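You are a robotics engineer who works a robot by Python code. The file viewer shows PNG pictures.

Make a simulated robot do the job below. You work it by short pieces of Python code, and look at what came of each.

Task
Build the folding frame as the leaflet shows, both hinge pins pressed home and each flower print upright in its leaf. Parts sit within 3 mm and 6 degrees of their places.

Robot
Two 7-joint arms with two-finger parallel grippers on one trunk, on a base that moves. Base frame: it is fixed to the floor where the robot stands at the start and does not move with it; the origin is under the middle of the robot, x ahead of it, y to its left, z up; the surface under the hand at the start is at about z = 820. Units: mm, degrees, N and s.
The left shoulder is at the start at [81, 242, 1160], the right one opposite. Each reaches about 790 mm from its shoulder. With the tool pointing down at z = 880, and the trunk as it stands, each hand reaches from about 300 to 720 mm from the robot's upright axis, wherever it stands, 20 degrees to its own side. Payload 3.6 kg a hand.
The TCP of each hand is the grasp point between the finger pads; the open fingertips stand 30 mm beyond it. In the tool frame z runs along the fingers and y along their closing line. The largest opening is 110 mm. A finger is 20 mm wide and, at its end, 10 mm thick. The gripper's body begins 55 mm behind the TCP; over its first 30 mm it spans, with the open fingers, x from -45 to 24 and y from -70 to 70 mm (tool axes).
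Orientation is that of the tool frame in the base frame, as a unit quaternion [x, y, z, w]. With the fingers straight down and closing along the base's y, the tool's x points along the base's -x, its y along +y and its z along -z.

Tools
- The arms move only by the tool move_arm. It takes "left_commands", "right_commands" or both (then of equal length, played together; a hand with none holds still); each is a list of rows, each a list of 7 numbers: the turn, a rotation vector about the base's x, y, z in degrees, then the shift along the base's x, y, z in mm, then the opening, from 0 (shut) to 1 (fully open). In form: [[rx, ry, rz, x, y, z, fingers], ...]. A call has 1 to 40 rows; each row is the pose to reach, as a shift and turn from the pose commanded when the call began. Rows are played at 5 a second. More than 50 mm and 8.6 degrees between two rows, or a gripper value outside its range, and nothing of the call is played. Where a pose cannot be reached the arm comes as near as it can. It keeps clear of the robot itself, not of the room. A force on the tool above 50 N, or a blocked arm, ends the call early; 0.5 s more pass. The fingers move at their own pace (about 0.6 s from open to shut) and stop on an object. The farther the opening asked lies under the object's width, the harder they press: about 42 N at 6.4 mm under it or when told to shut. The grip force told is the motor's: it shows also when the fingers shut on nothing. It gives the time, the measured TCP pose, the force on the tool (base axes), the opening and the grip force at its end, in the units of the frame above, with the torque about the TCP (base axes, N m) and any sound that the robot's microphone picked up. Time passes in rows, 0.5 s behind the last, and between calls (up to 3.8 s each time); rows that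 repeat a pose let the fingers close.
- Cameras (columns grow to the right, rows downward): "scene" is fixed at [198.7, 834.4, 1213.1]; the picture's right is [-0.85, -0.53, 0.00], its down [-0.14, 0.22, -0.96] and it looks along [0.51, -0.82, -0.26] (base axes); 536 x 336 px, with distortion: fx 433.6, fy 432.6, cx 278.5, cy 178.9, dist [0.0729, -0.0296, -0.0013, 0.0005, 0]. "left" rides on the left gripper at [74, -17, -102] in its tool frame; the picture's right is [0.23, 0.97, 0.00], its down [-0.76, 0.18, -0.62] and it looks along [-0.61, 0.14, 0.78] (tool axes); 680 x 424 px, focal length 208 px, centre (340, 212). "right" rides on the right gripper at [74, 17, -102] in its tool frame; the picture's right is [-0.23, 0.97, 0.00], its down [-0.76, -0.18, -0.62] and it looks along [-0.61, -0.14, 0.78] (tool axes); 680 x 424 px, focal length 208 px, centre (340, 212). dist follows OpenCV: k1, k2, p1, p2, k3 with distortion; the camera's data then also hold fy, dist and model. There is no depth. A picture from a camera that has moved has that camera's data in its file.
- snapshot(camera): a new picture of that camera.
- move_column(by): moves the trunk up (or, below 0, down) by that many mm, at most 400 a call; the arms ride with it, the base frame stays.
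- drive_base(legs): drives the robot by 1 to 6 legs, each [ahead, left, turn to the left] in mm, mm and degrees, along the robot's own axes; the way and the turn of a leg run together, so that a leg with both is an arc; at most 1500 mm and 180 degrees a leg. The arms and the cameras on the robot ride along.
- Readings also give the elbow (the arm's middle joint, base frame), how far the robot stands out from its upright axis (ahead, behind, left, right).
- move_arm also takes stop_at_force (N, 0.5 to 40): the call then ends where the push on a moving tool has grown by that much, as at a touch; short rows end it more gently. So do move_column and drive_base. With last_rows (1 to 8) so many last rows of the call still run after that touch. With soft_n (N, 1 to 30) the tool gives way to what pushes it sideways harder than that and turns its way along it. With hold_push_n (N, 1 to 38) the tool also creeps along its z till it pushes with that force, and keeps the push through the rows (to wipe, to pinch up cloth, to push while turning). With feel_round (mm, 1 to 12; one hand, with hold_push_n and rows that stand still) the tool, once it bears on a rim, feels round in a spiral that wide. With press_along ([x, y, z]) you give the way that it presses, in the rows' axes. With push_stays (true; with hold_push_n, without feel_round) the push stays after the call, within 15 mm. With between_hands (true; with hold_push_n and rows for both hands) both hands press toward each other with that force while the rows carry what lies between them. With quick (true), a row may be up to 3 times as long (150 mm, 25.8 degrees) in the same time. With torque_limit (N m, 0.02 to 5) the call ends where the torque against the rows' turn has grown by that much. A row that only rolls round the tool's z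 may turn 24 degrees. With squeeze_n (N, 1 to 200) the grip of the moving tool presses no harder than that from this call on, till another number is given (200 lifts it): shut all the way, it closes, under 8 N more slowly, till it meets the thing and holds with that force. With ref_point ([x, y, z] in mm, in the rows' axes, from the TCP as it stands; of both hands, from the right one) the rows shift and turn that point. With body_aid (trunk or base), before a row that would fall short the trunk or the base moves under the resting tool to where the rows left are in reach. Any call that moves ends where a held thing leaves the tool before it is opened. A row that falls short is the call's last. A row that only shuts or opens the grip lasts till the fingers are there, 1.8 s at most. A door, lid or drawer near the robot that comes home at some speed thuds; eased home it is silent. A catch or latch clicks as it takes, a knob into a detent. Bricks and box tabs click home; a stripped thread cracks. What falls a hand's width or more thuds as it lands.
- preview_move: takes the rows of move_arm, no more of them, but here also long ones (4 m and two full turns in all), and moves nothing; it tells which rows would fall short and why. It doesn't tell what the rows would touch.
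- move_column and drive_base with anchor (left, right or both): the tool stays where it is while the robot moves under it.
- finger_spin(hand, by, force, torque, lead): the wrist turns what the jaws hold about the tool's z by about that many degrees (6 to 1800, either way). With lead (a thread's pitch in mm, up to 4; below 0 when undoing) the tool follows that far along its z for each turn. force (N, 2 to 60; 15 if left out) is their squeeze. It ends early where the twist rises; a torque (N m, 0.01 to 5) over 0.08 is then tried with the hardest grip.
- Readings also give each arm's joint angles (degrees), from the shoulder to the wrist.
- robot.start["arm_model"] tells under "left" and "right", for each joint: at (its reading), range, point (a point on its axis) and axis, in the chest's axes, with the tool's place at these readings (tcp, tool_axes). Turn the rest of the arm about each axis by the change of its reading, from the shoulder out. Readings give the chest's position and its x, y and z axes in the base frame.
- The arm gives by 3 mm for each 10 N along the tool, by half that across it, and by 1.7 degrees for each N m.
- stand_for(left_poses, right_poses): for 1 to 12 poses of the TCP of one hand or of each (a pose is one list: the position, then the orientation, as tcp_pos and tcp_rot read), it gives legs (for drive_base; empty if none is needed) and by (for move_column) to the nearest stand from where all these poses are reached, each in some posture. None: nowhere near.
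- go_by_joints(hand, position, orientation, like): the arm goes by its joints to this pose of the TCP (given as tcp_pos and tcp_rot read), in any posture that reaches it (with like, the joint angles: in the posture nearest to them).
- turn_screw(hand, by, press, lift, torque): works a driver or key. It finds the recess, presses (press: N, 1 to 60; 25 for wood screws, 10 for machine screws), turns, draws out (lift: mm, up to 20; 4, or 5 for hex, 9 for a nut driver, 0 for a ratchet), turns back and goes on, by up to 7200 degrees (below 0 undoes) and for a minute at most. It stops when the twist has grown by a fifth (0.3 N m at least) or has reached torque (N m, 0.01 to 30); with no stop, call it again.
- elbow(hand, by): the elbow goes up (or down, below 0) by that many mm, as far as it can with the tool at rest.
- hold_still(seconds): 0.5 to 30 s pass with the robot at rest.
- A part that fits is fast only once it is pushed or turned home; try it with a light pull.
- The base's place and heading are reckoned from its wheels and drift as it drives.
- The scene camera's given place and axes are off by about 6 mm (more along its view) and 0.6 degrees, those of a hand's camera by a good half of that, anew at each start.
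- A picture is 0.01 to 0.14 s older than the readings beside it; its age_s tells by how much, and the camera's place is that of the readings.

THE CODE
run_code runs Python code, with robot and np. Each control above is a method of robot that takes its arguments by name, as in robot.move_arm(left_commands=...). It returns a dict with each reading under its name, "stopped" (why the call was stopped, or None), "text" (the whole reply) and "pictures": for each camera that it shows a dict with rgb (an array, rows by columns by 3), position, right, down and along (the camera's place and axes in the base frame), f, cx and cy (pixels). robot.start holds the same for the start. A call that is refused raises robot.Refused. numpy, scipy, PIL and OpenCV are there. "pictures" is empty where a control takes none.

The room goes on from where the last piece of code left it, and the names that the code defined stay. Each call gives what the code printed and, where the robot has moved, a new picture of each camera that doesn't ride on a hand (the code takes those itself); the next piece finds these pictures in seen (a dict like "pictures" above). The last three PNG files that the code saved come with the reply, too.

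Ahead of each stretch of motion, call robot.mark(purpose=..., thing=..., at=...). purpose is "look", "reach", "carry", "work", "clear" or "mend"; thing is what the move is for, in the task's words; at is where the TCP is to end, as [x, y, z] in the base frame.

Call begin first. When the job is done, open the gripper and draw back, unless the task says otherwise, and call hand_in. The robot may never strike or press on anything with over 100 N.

Request:
begin()

```text
The code runs in /workdir/runs/start0.
t: 0.0
left_tcp_pos: [433.1, 258.4, 1179.6]
left_tcp_rot: [-0.001, 1.0, -0.001, -0.001]
left_force: [-0.8, -0.3, 0.0]
left_wrist_torque: [-0.01, 0.02, 0.0]
left_gripper_width: 110.2
left_grasp_force: 0.0
left_joint angles: [144.6, 51.1, -108.4, 105.7, 163.9, -123.6, 95.8]
left_elbow: [242.3, 467.0, 1306.9]
right_tcp_pos: [435.3, -153.2, 1218.2]
right_tcp_rot: [0.001, 1.0, 0.0, 0.0]
right_force: [0.4, -0.2, 0.6]
right_wrist_torque: [-0.02, 0.01, -0.01]
right_gripper_width: 110.3
right_grasp_force: 0.2
right_joint angles: [140.6, 34.4, -97.9, 97.1, -99.2, 126.2, -160.8]
right_elbow: [293.5, -392.2, 1335.1]
trunk travel left (down, up): [-276.0, 487.0]
robot x, y, heading: [-1.2, 2.0, 0.1]
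stands out: [491.0, 270.0, 540.0, 461.0]
chest position: [60.5, 0.1, 1163.0]
chest axes: [[0.9854, 0.0, -0.1702], [0.0, 1.0, -0.0001], [0.1702, 0.0001, 0.9854]]
at 0 s; pictures: scene
```

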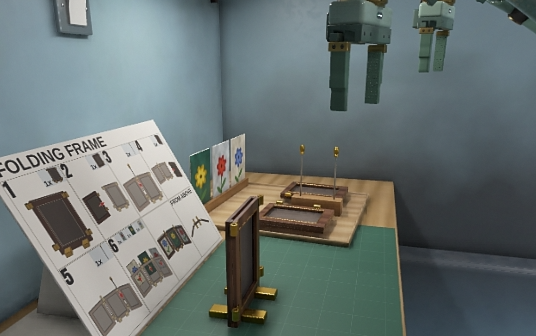

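```python
from PIL import Image
import cv2
print(robot.start.keys())
def save(p,name,scale=2):
    im=Image.fromarray(np.array(p['rgb']).astype(np.uint8))
    im=im.resize((int(im.width*scale),int(im.height*scale)),Image.LANCZOS); im.save(name)
P={}
for c in ['scene','left','right']:
    r=robot.snapshot(camera=c)
    p=r['pictures'][c]; P[c]=p
    print(c,{k:v for k,v in p.items() if k!='rgb'})
    save(p,c+'0.png',3 if c=='scene' else 2)
print(robot.start['arm_model'])
```

```text
dict_keys(['stopped', 'text', 't', 'left_tcp_pos', 'left_tcp_rot', 'left_force', 'left_wrist_torque', 'left_gripper_width', 'left_grasp_force', 'left_joint angles', 'left_elbow', 'right_tcp_pos', 'right_tcp_rot', 'right_force', 'right_wrist_torque', 'right_gripper_width', 'right_grasp_force', 'right_joint angles', 'right_elbow', 'trunk travel left (down, up)', 'robot x, y, heading', 'stands out', 'chest position', 'chest axes', 'pictures', 'arm_model'])
scene {'position': array([ 198.7,  834.4, 1213.1]), 'right': array([-0.8465, -0.5323,  0.    ]), 'down': array([-0.1398,  0.2223, -0.9649]), 'along': array([ 0.5137, -0.8168, -0.2626]), 'f': 433.6, 'cx': 278.5, 'cy': 178.9, 'fy': 432.6, 'dist': array([ 0.0729, -0.0296, -0.0013,  0.0005,  0.    ]), 'model': 'radial', 'age_s': 0.083}
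left {'position': array([ 357.9,  241.2, 1281.2]), 'right': array([-2.292e-01,  9.733e-01, -5.000e-04]), 'down': array([0.7601, 0.1793, 0.6245]), 'along': array([ 0.608 ,  0.1427, -0.781 ]), 'f': 207.5, 'cx': 340.0, 'cy': 212.0, 'age_s': 0.033}
right {'position': array([ 361.7, -135.1, 1320.3]), 'right': array([ 0.2263,  0.974 , -0.001 ]), 'down': array([ 0.7618, -0.1764,  0.6233]), 'along': array([ 0.607 , -0.1418, -0.7819]), 'f': 207.5, 'cx': 340.0, 'cy': 212.0, 'age_s': 0.035}
{'left': {'at': [144.56, 51.12, -108.41, 105.69, 163.86, -123.64, 95.77], 'range': [[-66.0, 170.0], [-23.0, 147.0], [-147.0, 147.0], [2.0, 144.0], [-164.0, 164.0], [-164.0, 164.0], [-172.0, 172.0]], 'point': [[19.3, 173.6, 0.2], [19.3, 241.6, 0.2], [53.4, 314.5, 48.1], [152.8, 467.2, 172.0], [220.1, 412.1, 214.1], [330.1, 258.6, 266.1], [339.5, 258.6, 211.9]], 'axis': [[0.0, -1.0, -0.0001], [-0.8151, 0.0, 0.5793], [-0.3636, -0.7785, -0.5116], [0.6309, 0.1983, -0.7501], [-0.5615, 0.7839, -0.2651], [-0.9345, 0.0855, 0.3455], [-0.1709, 0.0001, 0.9853]], 'slides': [False, False, False, False, False, False, False], 'tcp': [362.6, 258.6, 78.9], 'tool_axes': [[-0.9853, -0.0018, -0.1709], [-0.0018, 1.0, -0.0004], [0.1709, -0.0001, -0.9853]]}, 'right': {'at': [140.63, 34.35, -97.91, 97.07, -99.22, 126.25, -160.76], 'range': [[-66.0, 170.0], [-23.0, 147.0], [-147.0, 147.0], [2.0, 144.0], [-164.0, 164.0], [-164.0, 164.0], [-172.0, 172.0]], 'point': [[19.3, -173.7, 0.2], [19.3, -241.8, 0.2], [68.3, -294.6, 59.9], [196.1, -394.0, 209.4], [249.1, -326.2, 253.5], [326.0, -153.7, 305.2], [335.3, -153.7, 251.0]], 'axis': [[0.0, -1.0, -0.0001], [0.7734, 0.0, -0.6339], [0.5233, -0.5643, 0.6385], [-0.7168, 0.1136, 0.6879], [0.3929, 0.8809, 0.2639], [-0.1964, 0.8176, -0.5413], [0.17, 0.0001, -0.9855]], 'slides': [False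, False, False, False, False, False, False], 'tcp': [358.3, -153.7, 117.9], 'tool_axes': [[-0.9855, -0.0003, -0.17], [-0.0003, 1.0, 0.0001], [0.17, 0.0001, -0.9855]]}}
at 0 s; pictures: scene0.png, left0.png, right0.png
```

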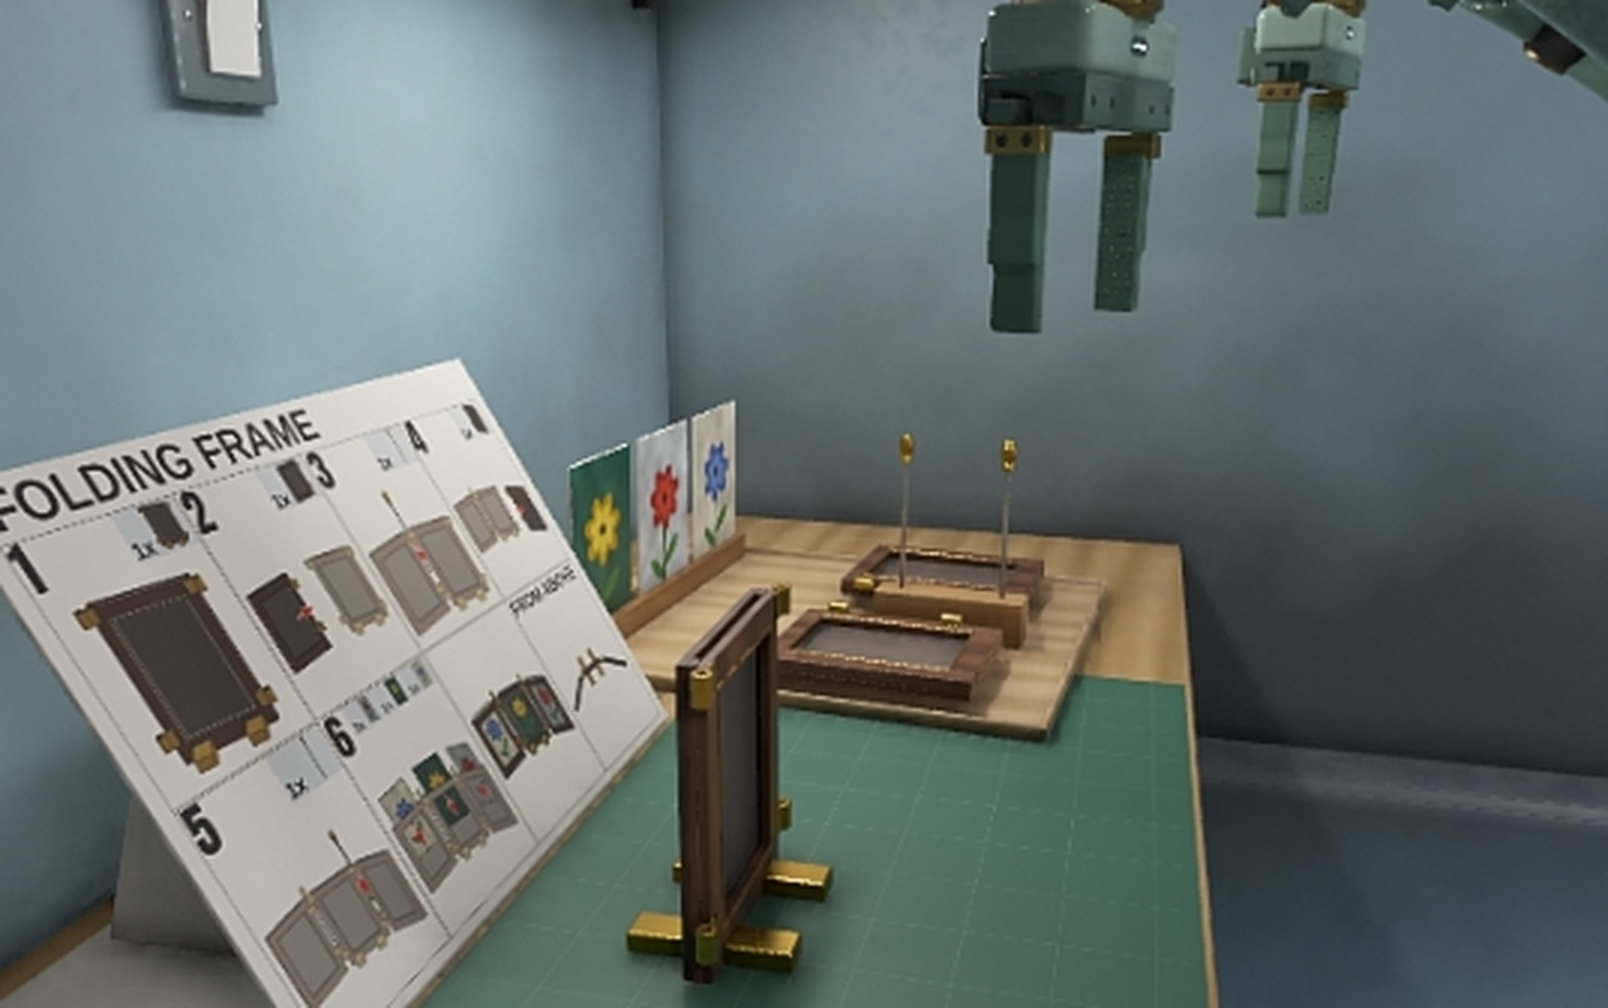

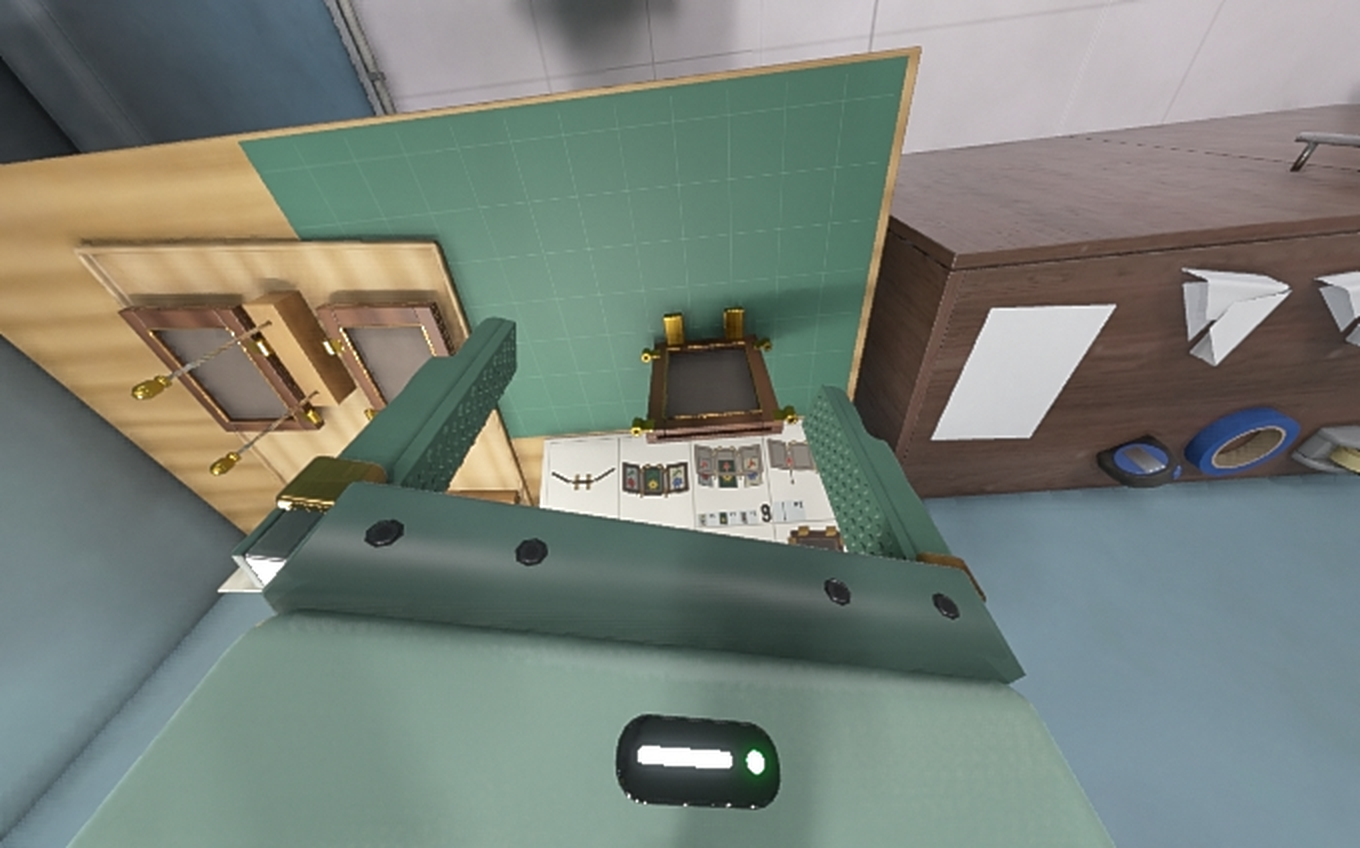

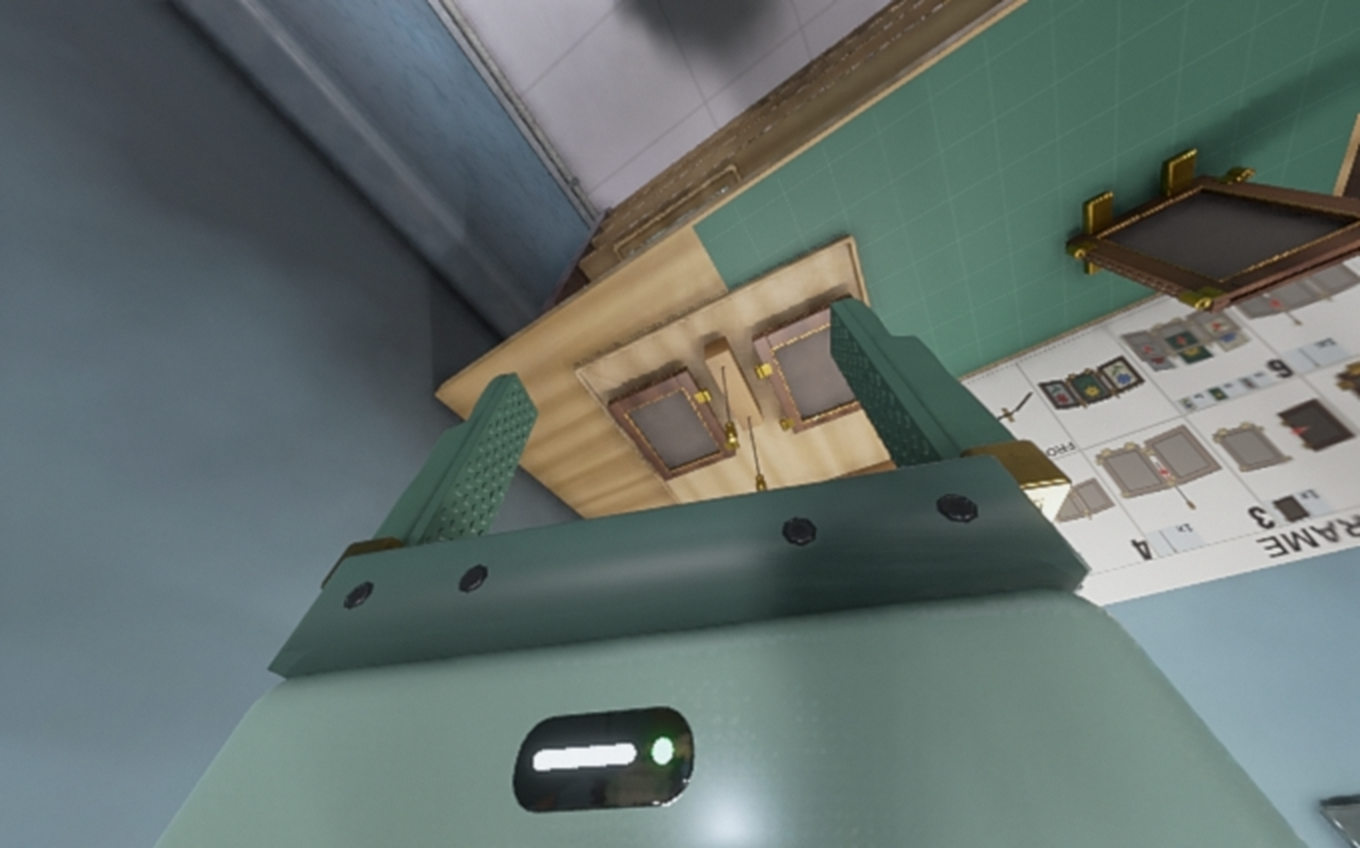

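```python
def avg(c,n=8):
    ps=[robot.snapshot(camera=c)['pictures'][c] for i in range(n)]
    p=dict(ps[-1]); p['rgb']=np.mean([q['rgb'].astype(float) for q in ps],0); return p
def crop(p,box,name,scale=6,grid=None,gamma=1.0):
    x0,y0,x1,y1=box
    a=np.array(p['rgb']).astype(np.float32)
    a=255*(a/255)**gamma
    M=np.array([[scale,0,-(x0)*scale+ (scale-1)/2.],[0,scale,-(y0)*scale+(scale-1)/2.]],float)
    b=cv2.warpAffine(a,M,(int((x1-x0)*scale),int((y1-y0)*scale)),flags=cv2.INTER_CUBIC)
    b=np.clip(b,0,255).astype(np.uint8).copy()
    if grid:
        for x in range(int(np.ceil(x0/grid)*grid),x1,grid):
            X=int(round((x-x0+0.5)*scale-0.5)); cv2.line(b,(X,0),(X,10),(255,255,0),1); cv2.putText(b,str(x),(X+2,22),0,0.45,(255,255,0),1)
        for y in range(int(np.ceil(y0/grid)*grid),y1,grid):
            Y=int(round((y-y0+0.5)*scale-0.5)); cv2.line(b,(0,Y),(10,Y),(255,255,0),1); cv2.putText(b,str(y),(12,Y+4),0,0.45,(255,255,0),1)
    if name: Image.fromarray(b).save(name)
    return b
for c in ['scene','left','right']: P[c]=avg(c,10)
S0=P['scene'];L0=P['left'];R0=P['right']
src=np.float32([[-20,162],[153,119.5],[222,239],[111,356]])
H=cv2.getPerspectiveTransform(src,np.float32([[0,0],[1500,0],[1500,1000],[0,1000]]))
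Image.fromarray(np.clip(cv2.warpPerspective(S0['rgb'].astype(np.float32),H,(1500,1000),flags=cv2.INTER_CUBIC),0,255).astype(np.uint8)).save('a.png')
crop(S0,(170,120,400,260),'b.png',7,20)
crop(L0,(260,140,430,290),'c.png',8,20)
```

```text
at 0 s; pictures: a.png, b.png, c.png
```

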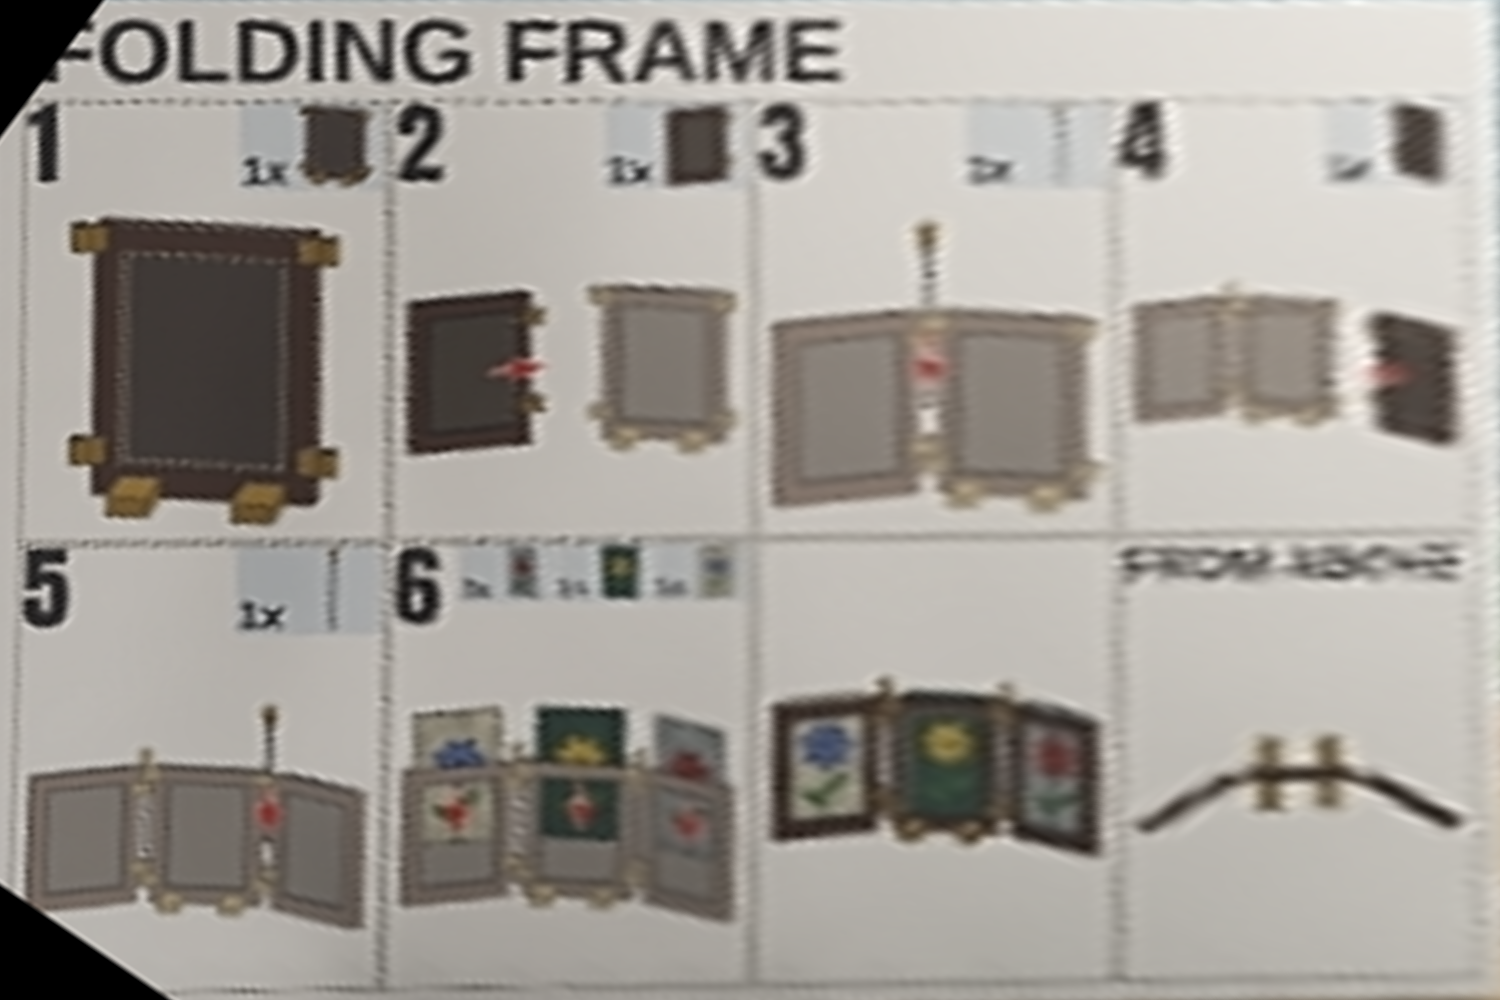

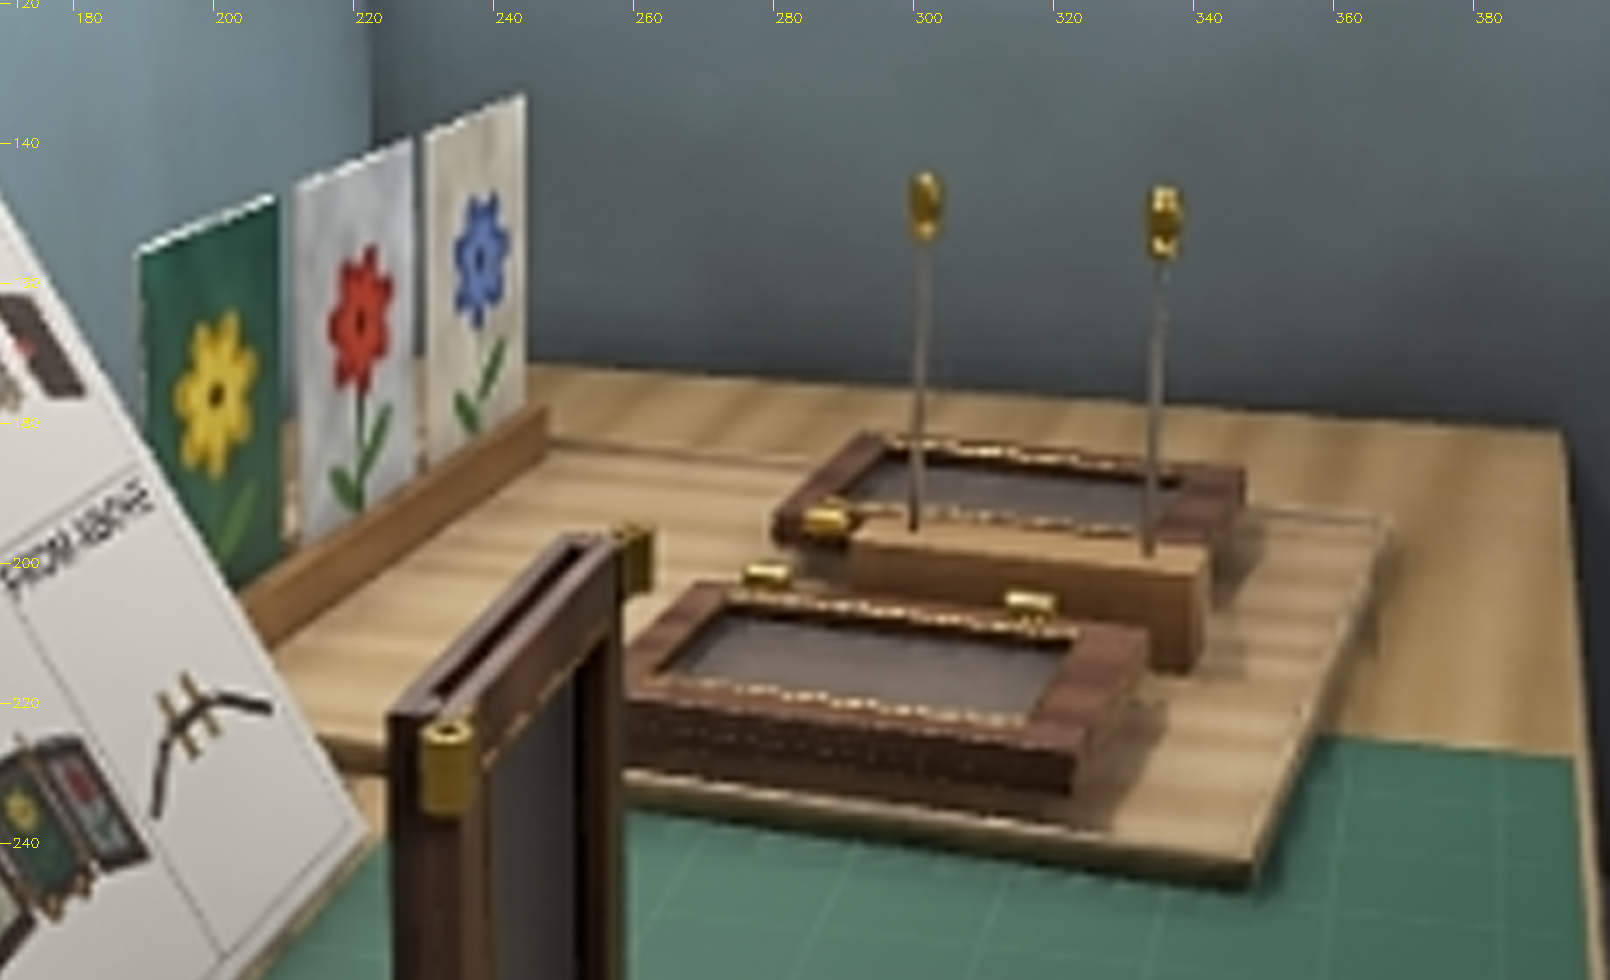

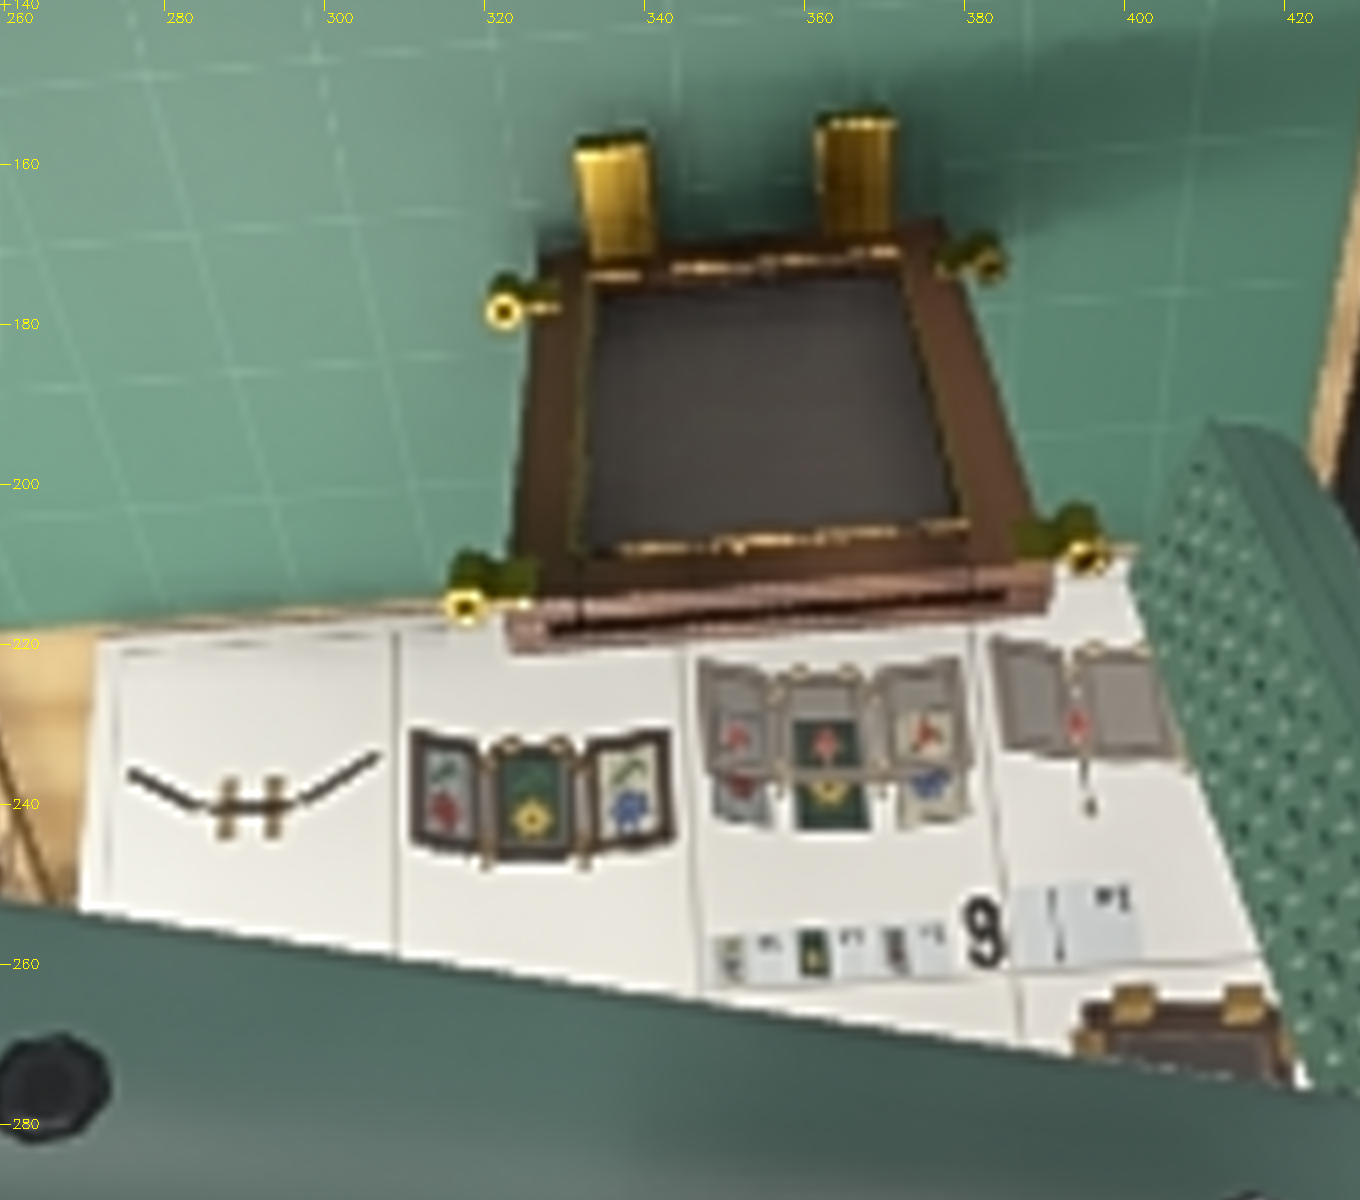

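```python
from scipy.spatial.transform import Rotation as Rot
def camR(p):
    M=np.array([p['right'],p['down'],p['along']],float)
    u,s,vt=np.linalg.svd(M); return u@vt
def Kof(p): return np.array([[p['f'],0,p['cx']],[0,p.get('fy',p['f']),p['cy']],[0,0,1.]])
def ray(p,uv):
    uv=np.array(uv,float)
    if 'dist' in p:
        n=cv2.undistortPoints(uv.reshape(1,1,2),Kof(p),np.array(p['dist'],float)).ravel()
    else: n=(uv-[p['cx'],p['cy']])/p['f']
    d=camR(p).T@np.array([n[0],n[1],1.]); return np.array(p['position'],float),d/np.linalg.norm(d)
def proj(p,X):
    X=np.atleast_2d(np.array(X,float)); c=(X-p['position'])@camR(p).T
    if 'dist' in p:
        return cv2.projectPoints(c,np.zeros(3),np.zeros(3),Kof(p),np.array(p['dist'],float))[0].reshape(-1,2)
    return c[:,:2]/c[:,2:]*p['f']+[p['cx'],p['cy']]
def onz(p,uv,z):
    o,d=ray(p,uv); return o+d*(z-o[2])/d[2]
def onplane(p,uv,X0,n):
    o,d=ray(p,uv); return o+d*np.dot(np.array(X0)-o,n)/np.dot(d,n)
def tri(*obs):
    A=np.zeros((3,3));b=np.zeros(3)
    for p,uv in obs:
        o,d=ray(p,uv); M=np.eye(3)-np.outer(d,d); A+=M;b+=M@o
    X=np.linalg.solve(A,b)
    return X,[np.round(proj(p,X)[0]-uv,1) for p,uv in obs]
np.set_printoptions(precision=2,suppress=True,linewidth=150)
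crop(S0,(195,185,295,336),'a.png',8,10)
crop(L0,(30,110,270,270),'b.png',6,10)
crop(R0,(280,110,460,260),'c.png',8,10)
```

```text
at 0 s; pictures: a.png, b.png, c.png
```

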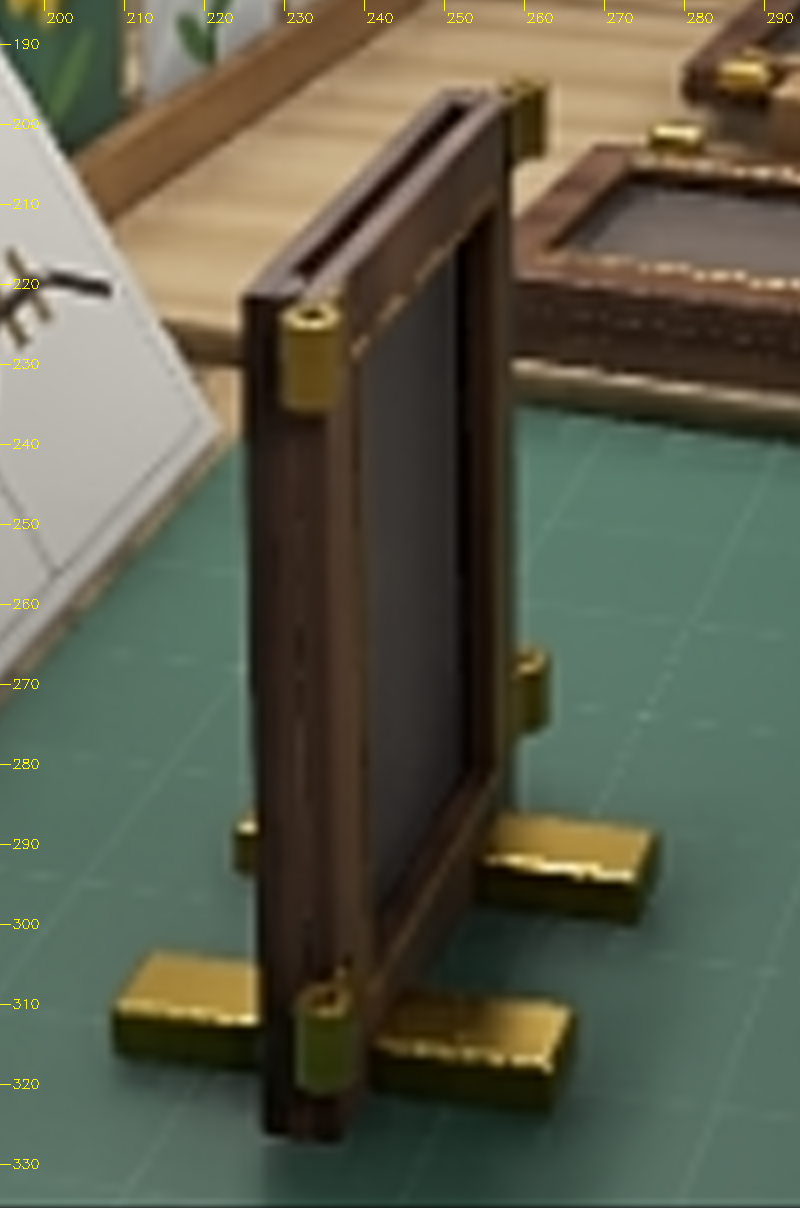

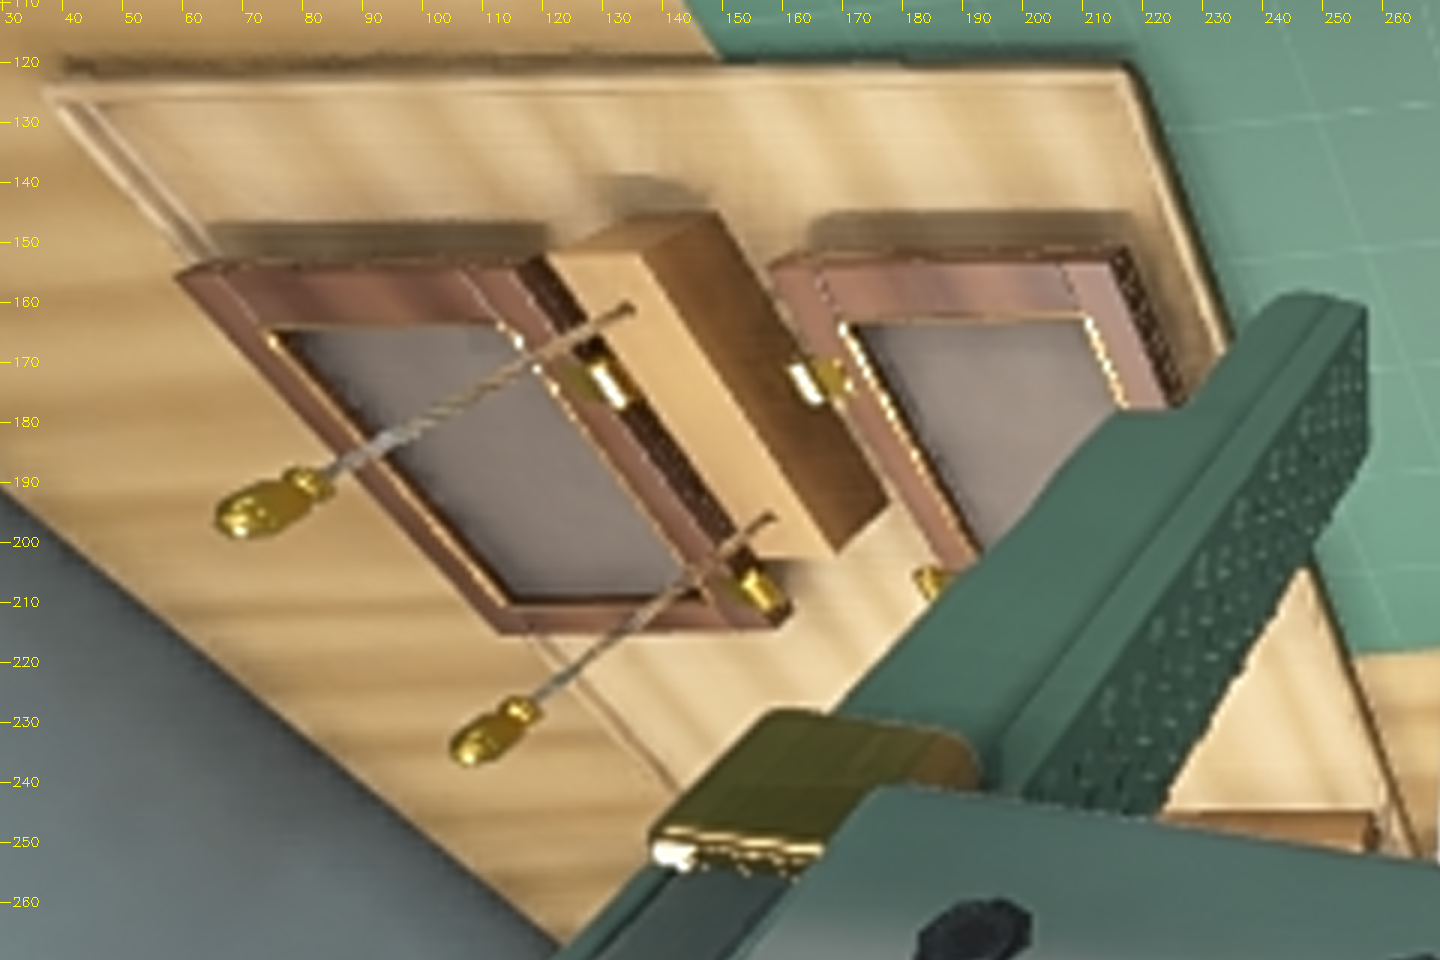

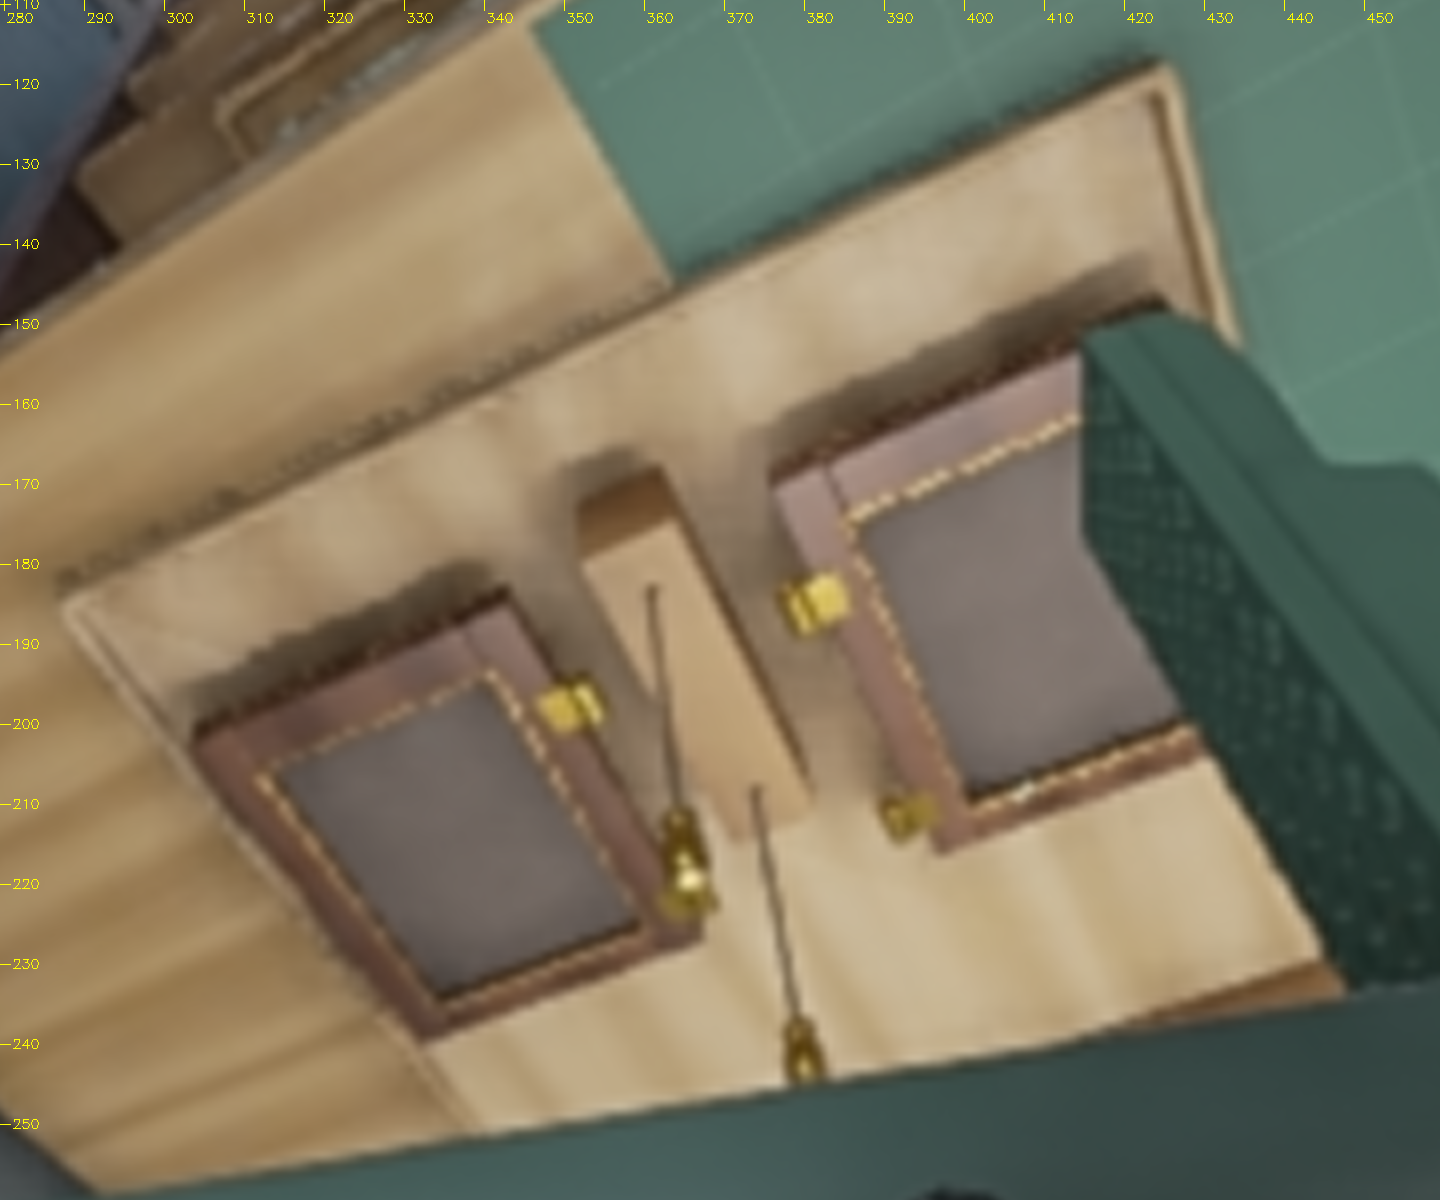

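```python
crop(R0,(470,50,680,210),'a.png',7,10)
b=crop(R0,(470,130,680,310),None,7); Image.fromarray(b[::-1,::-1]).save('b.png')
```

```text
at 0 s; pictures: a.png, b.png
```

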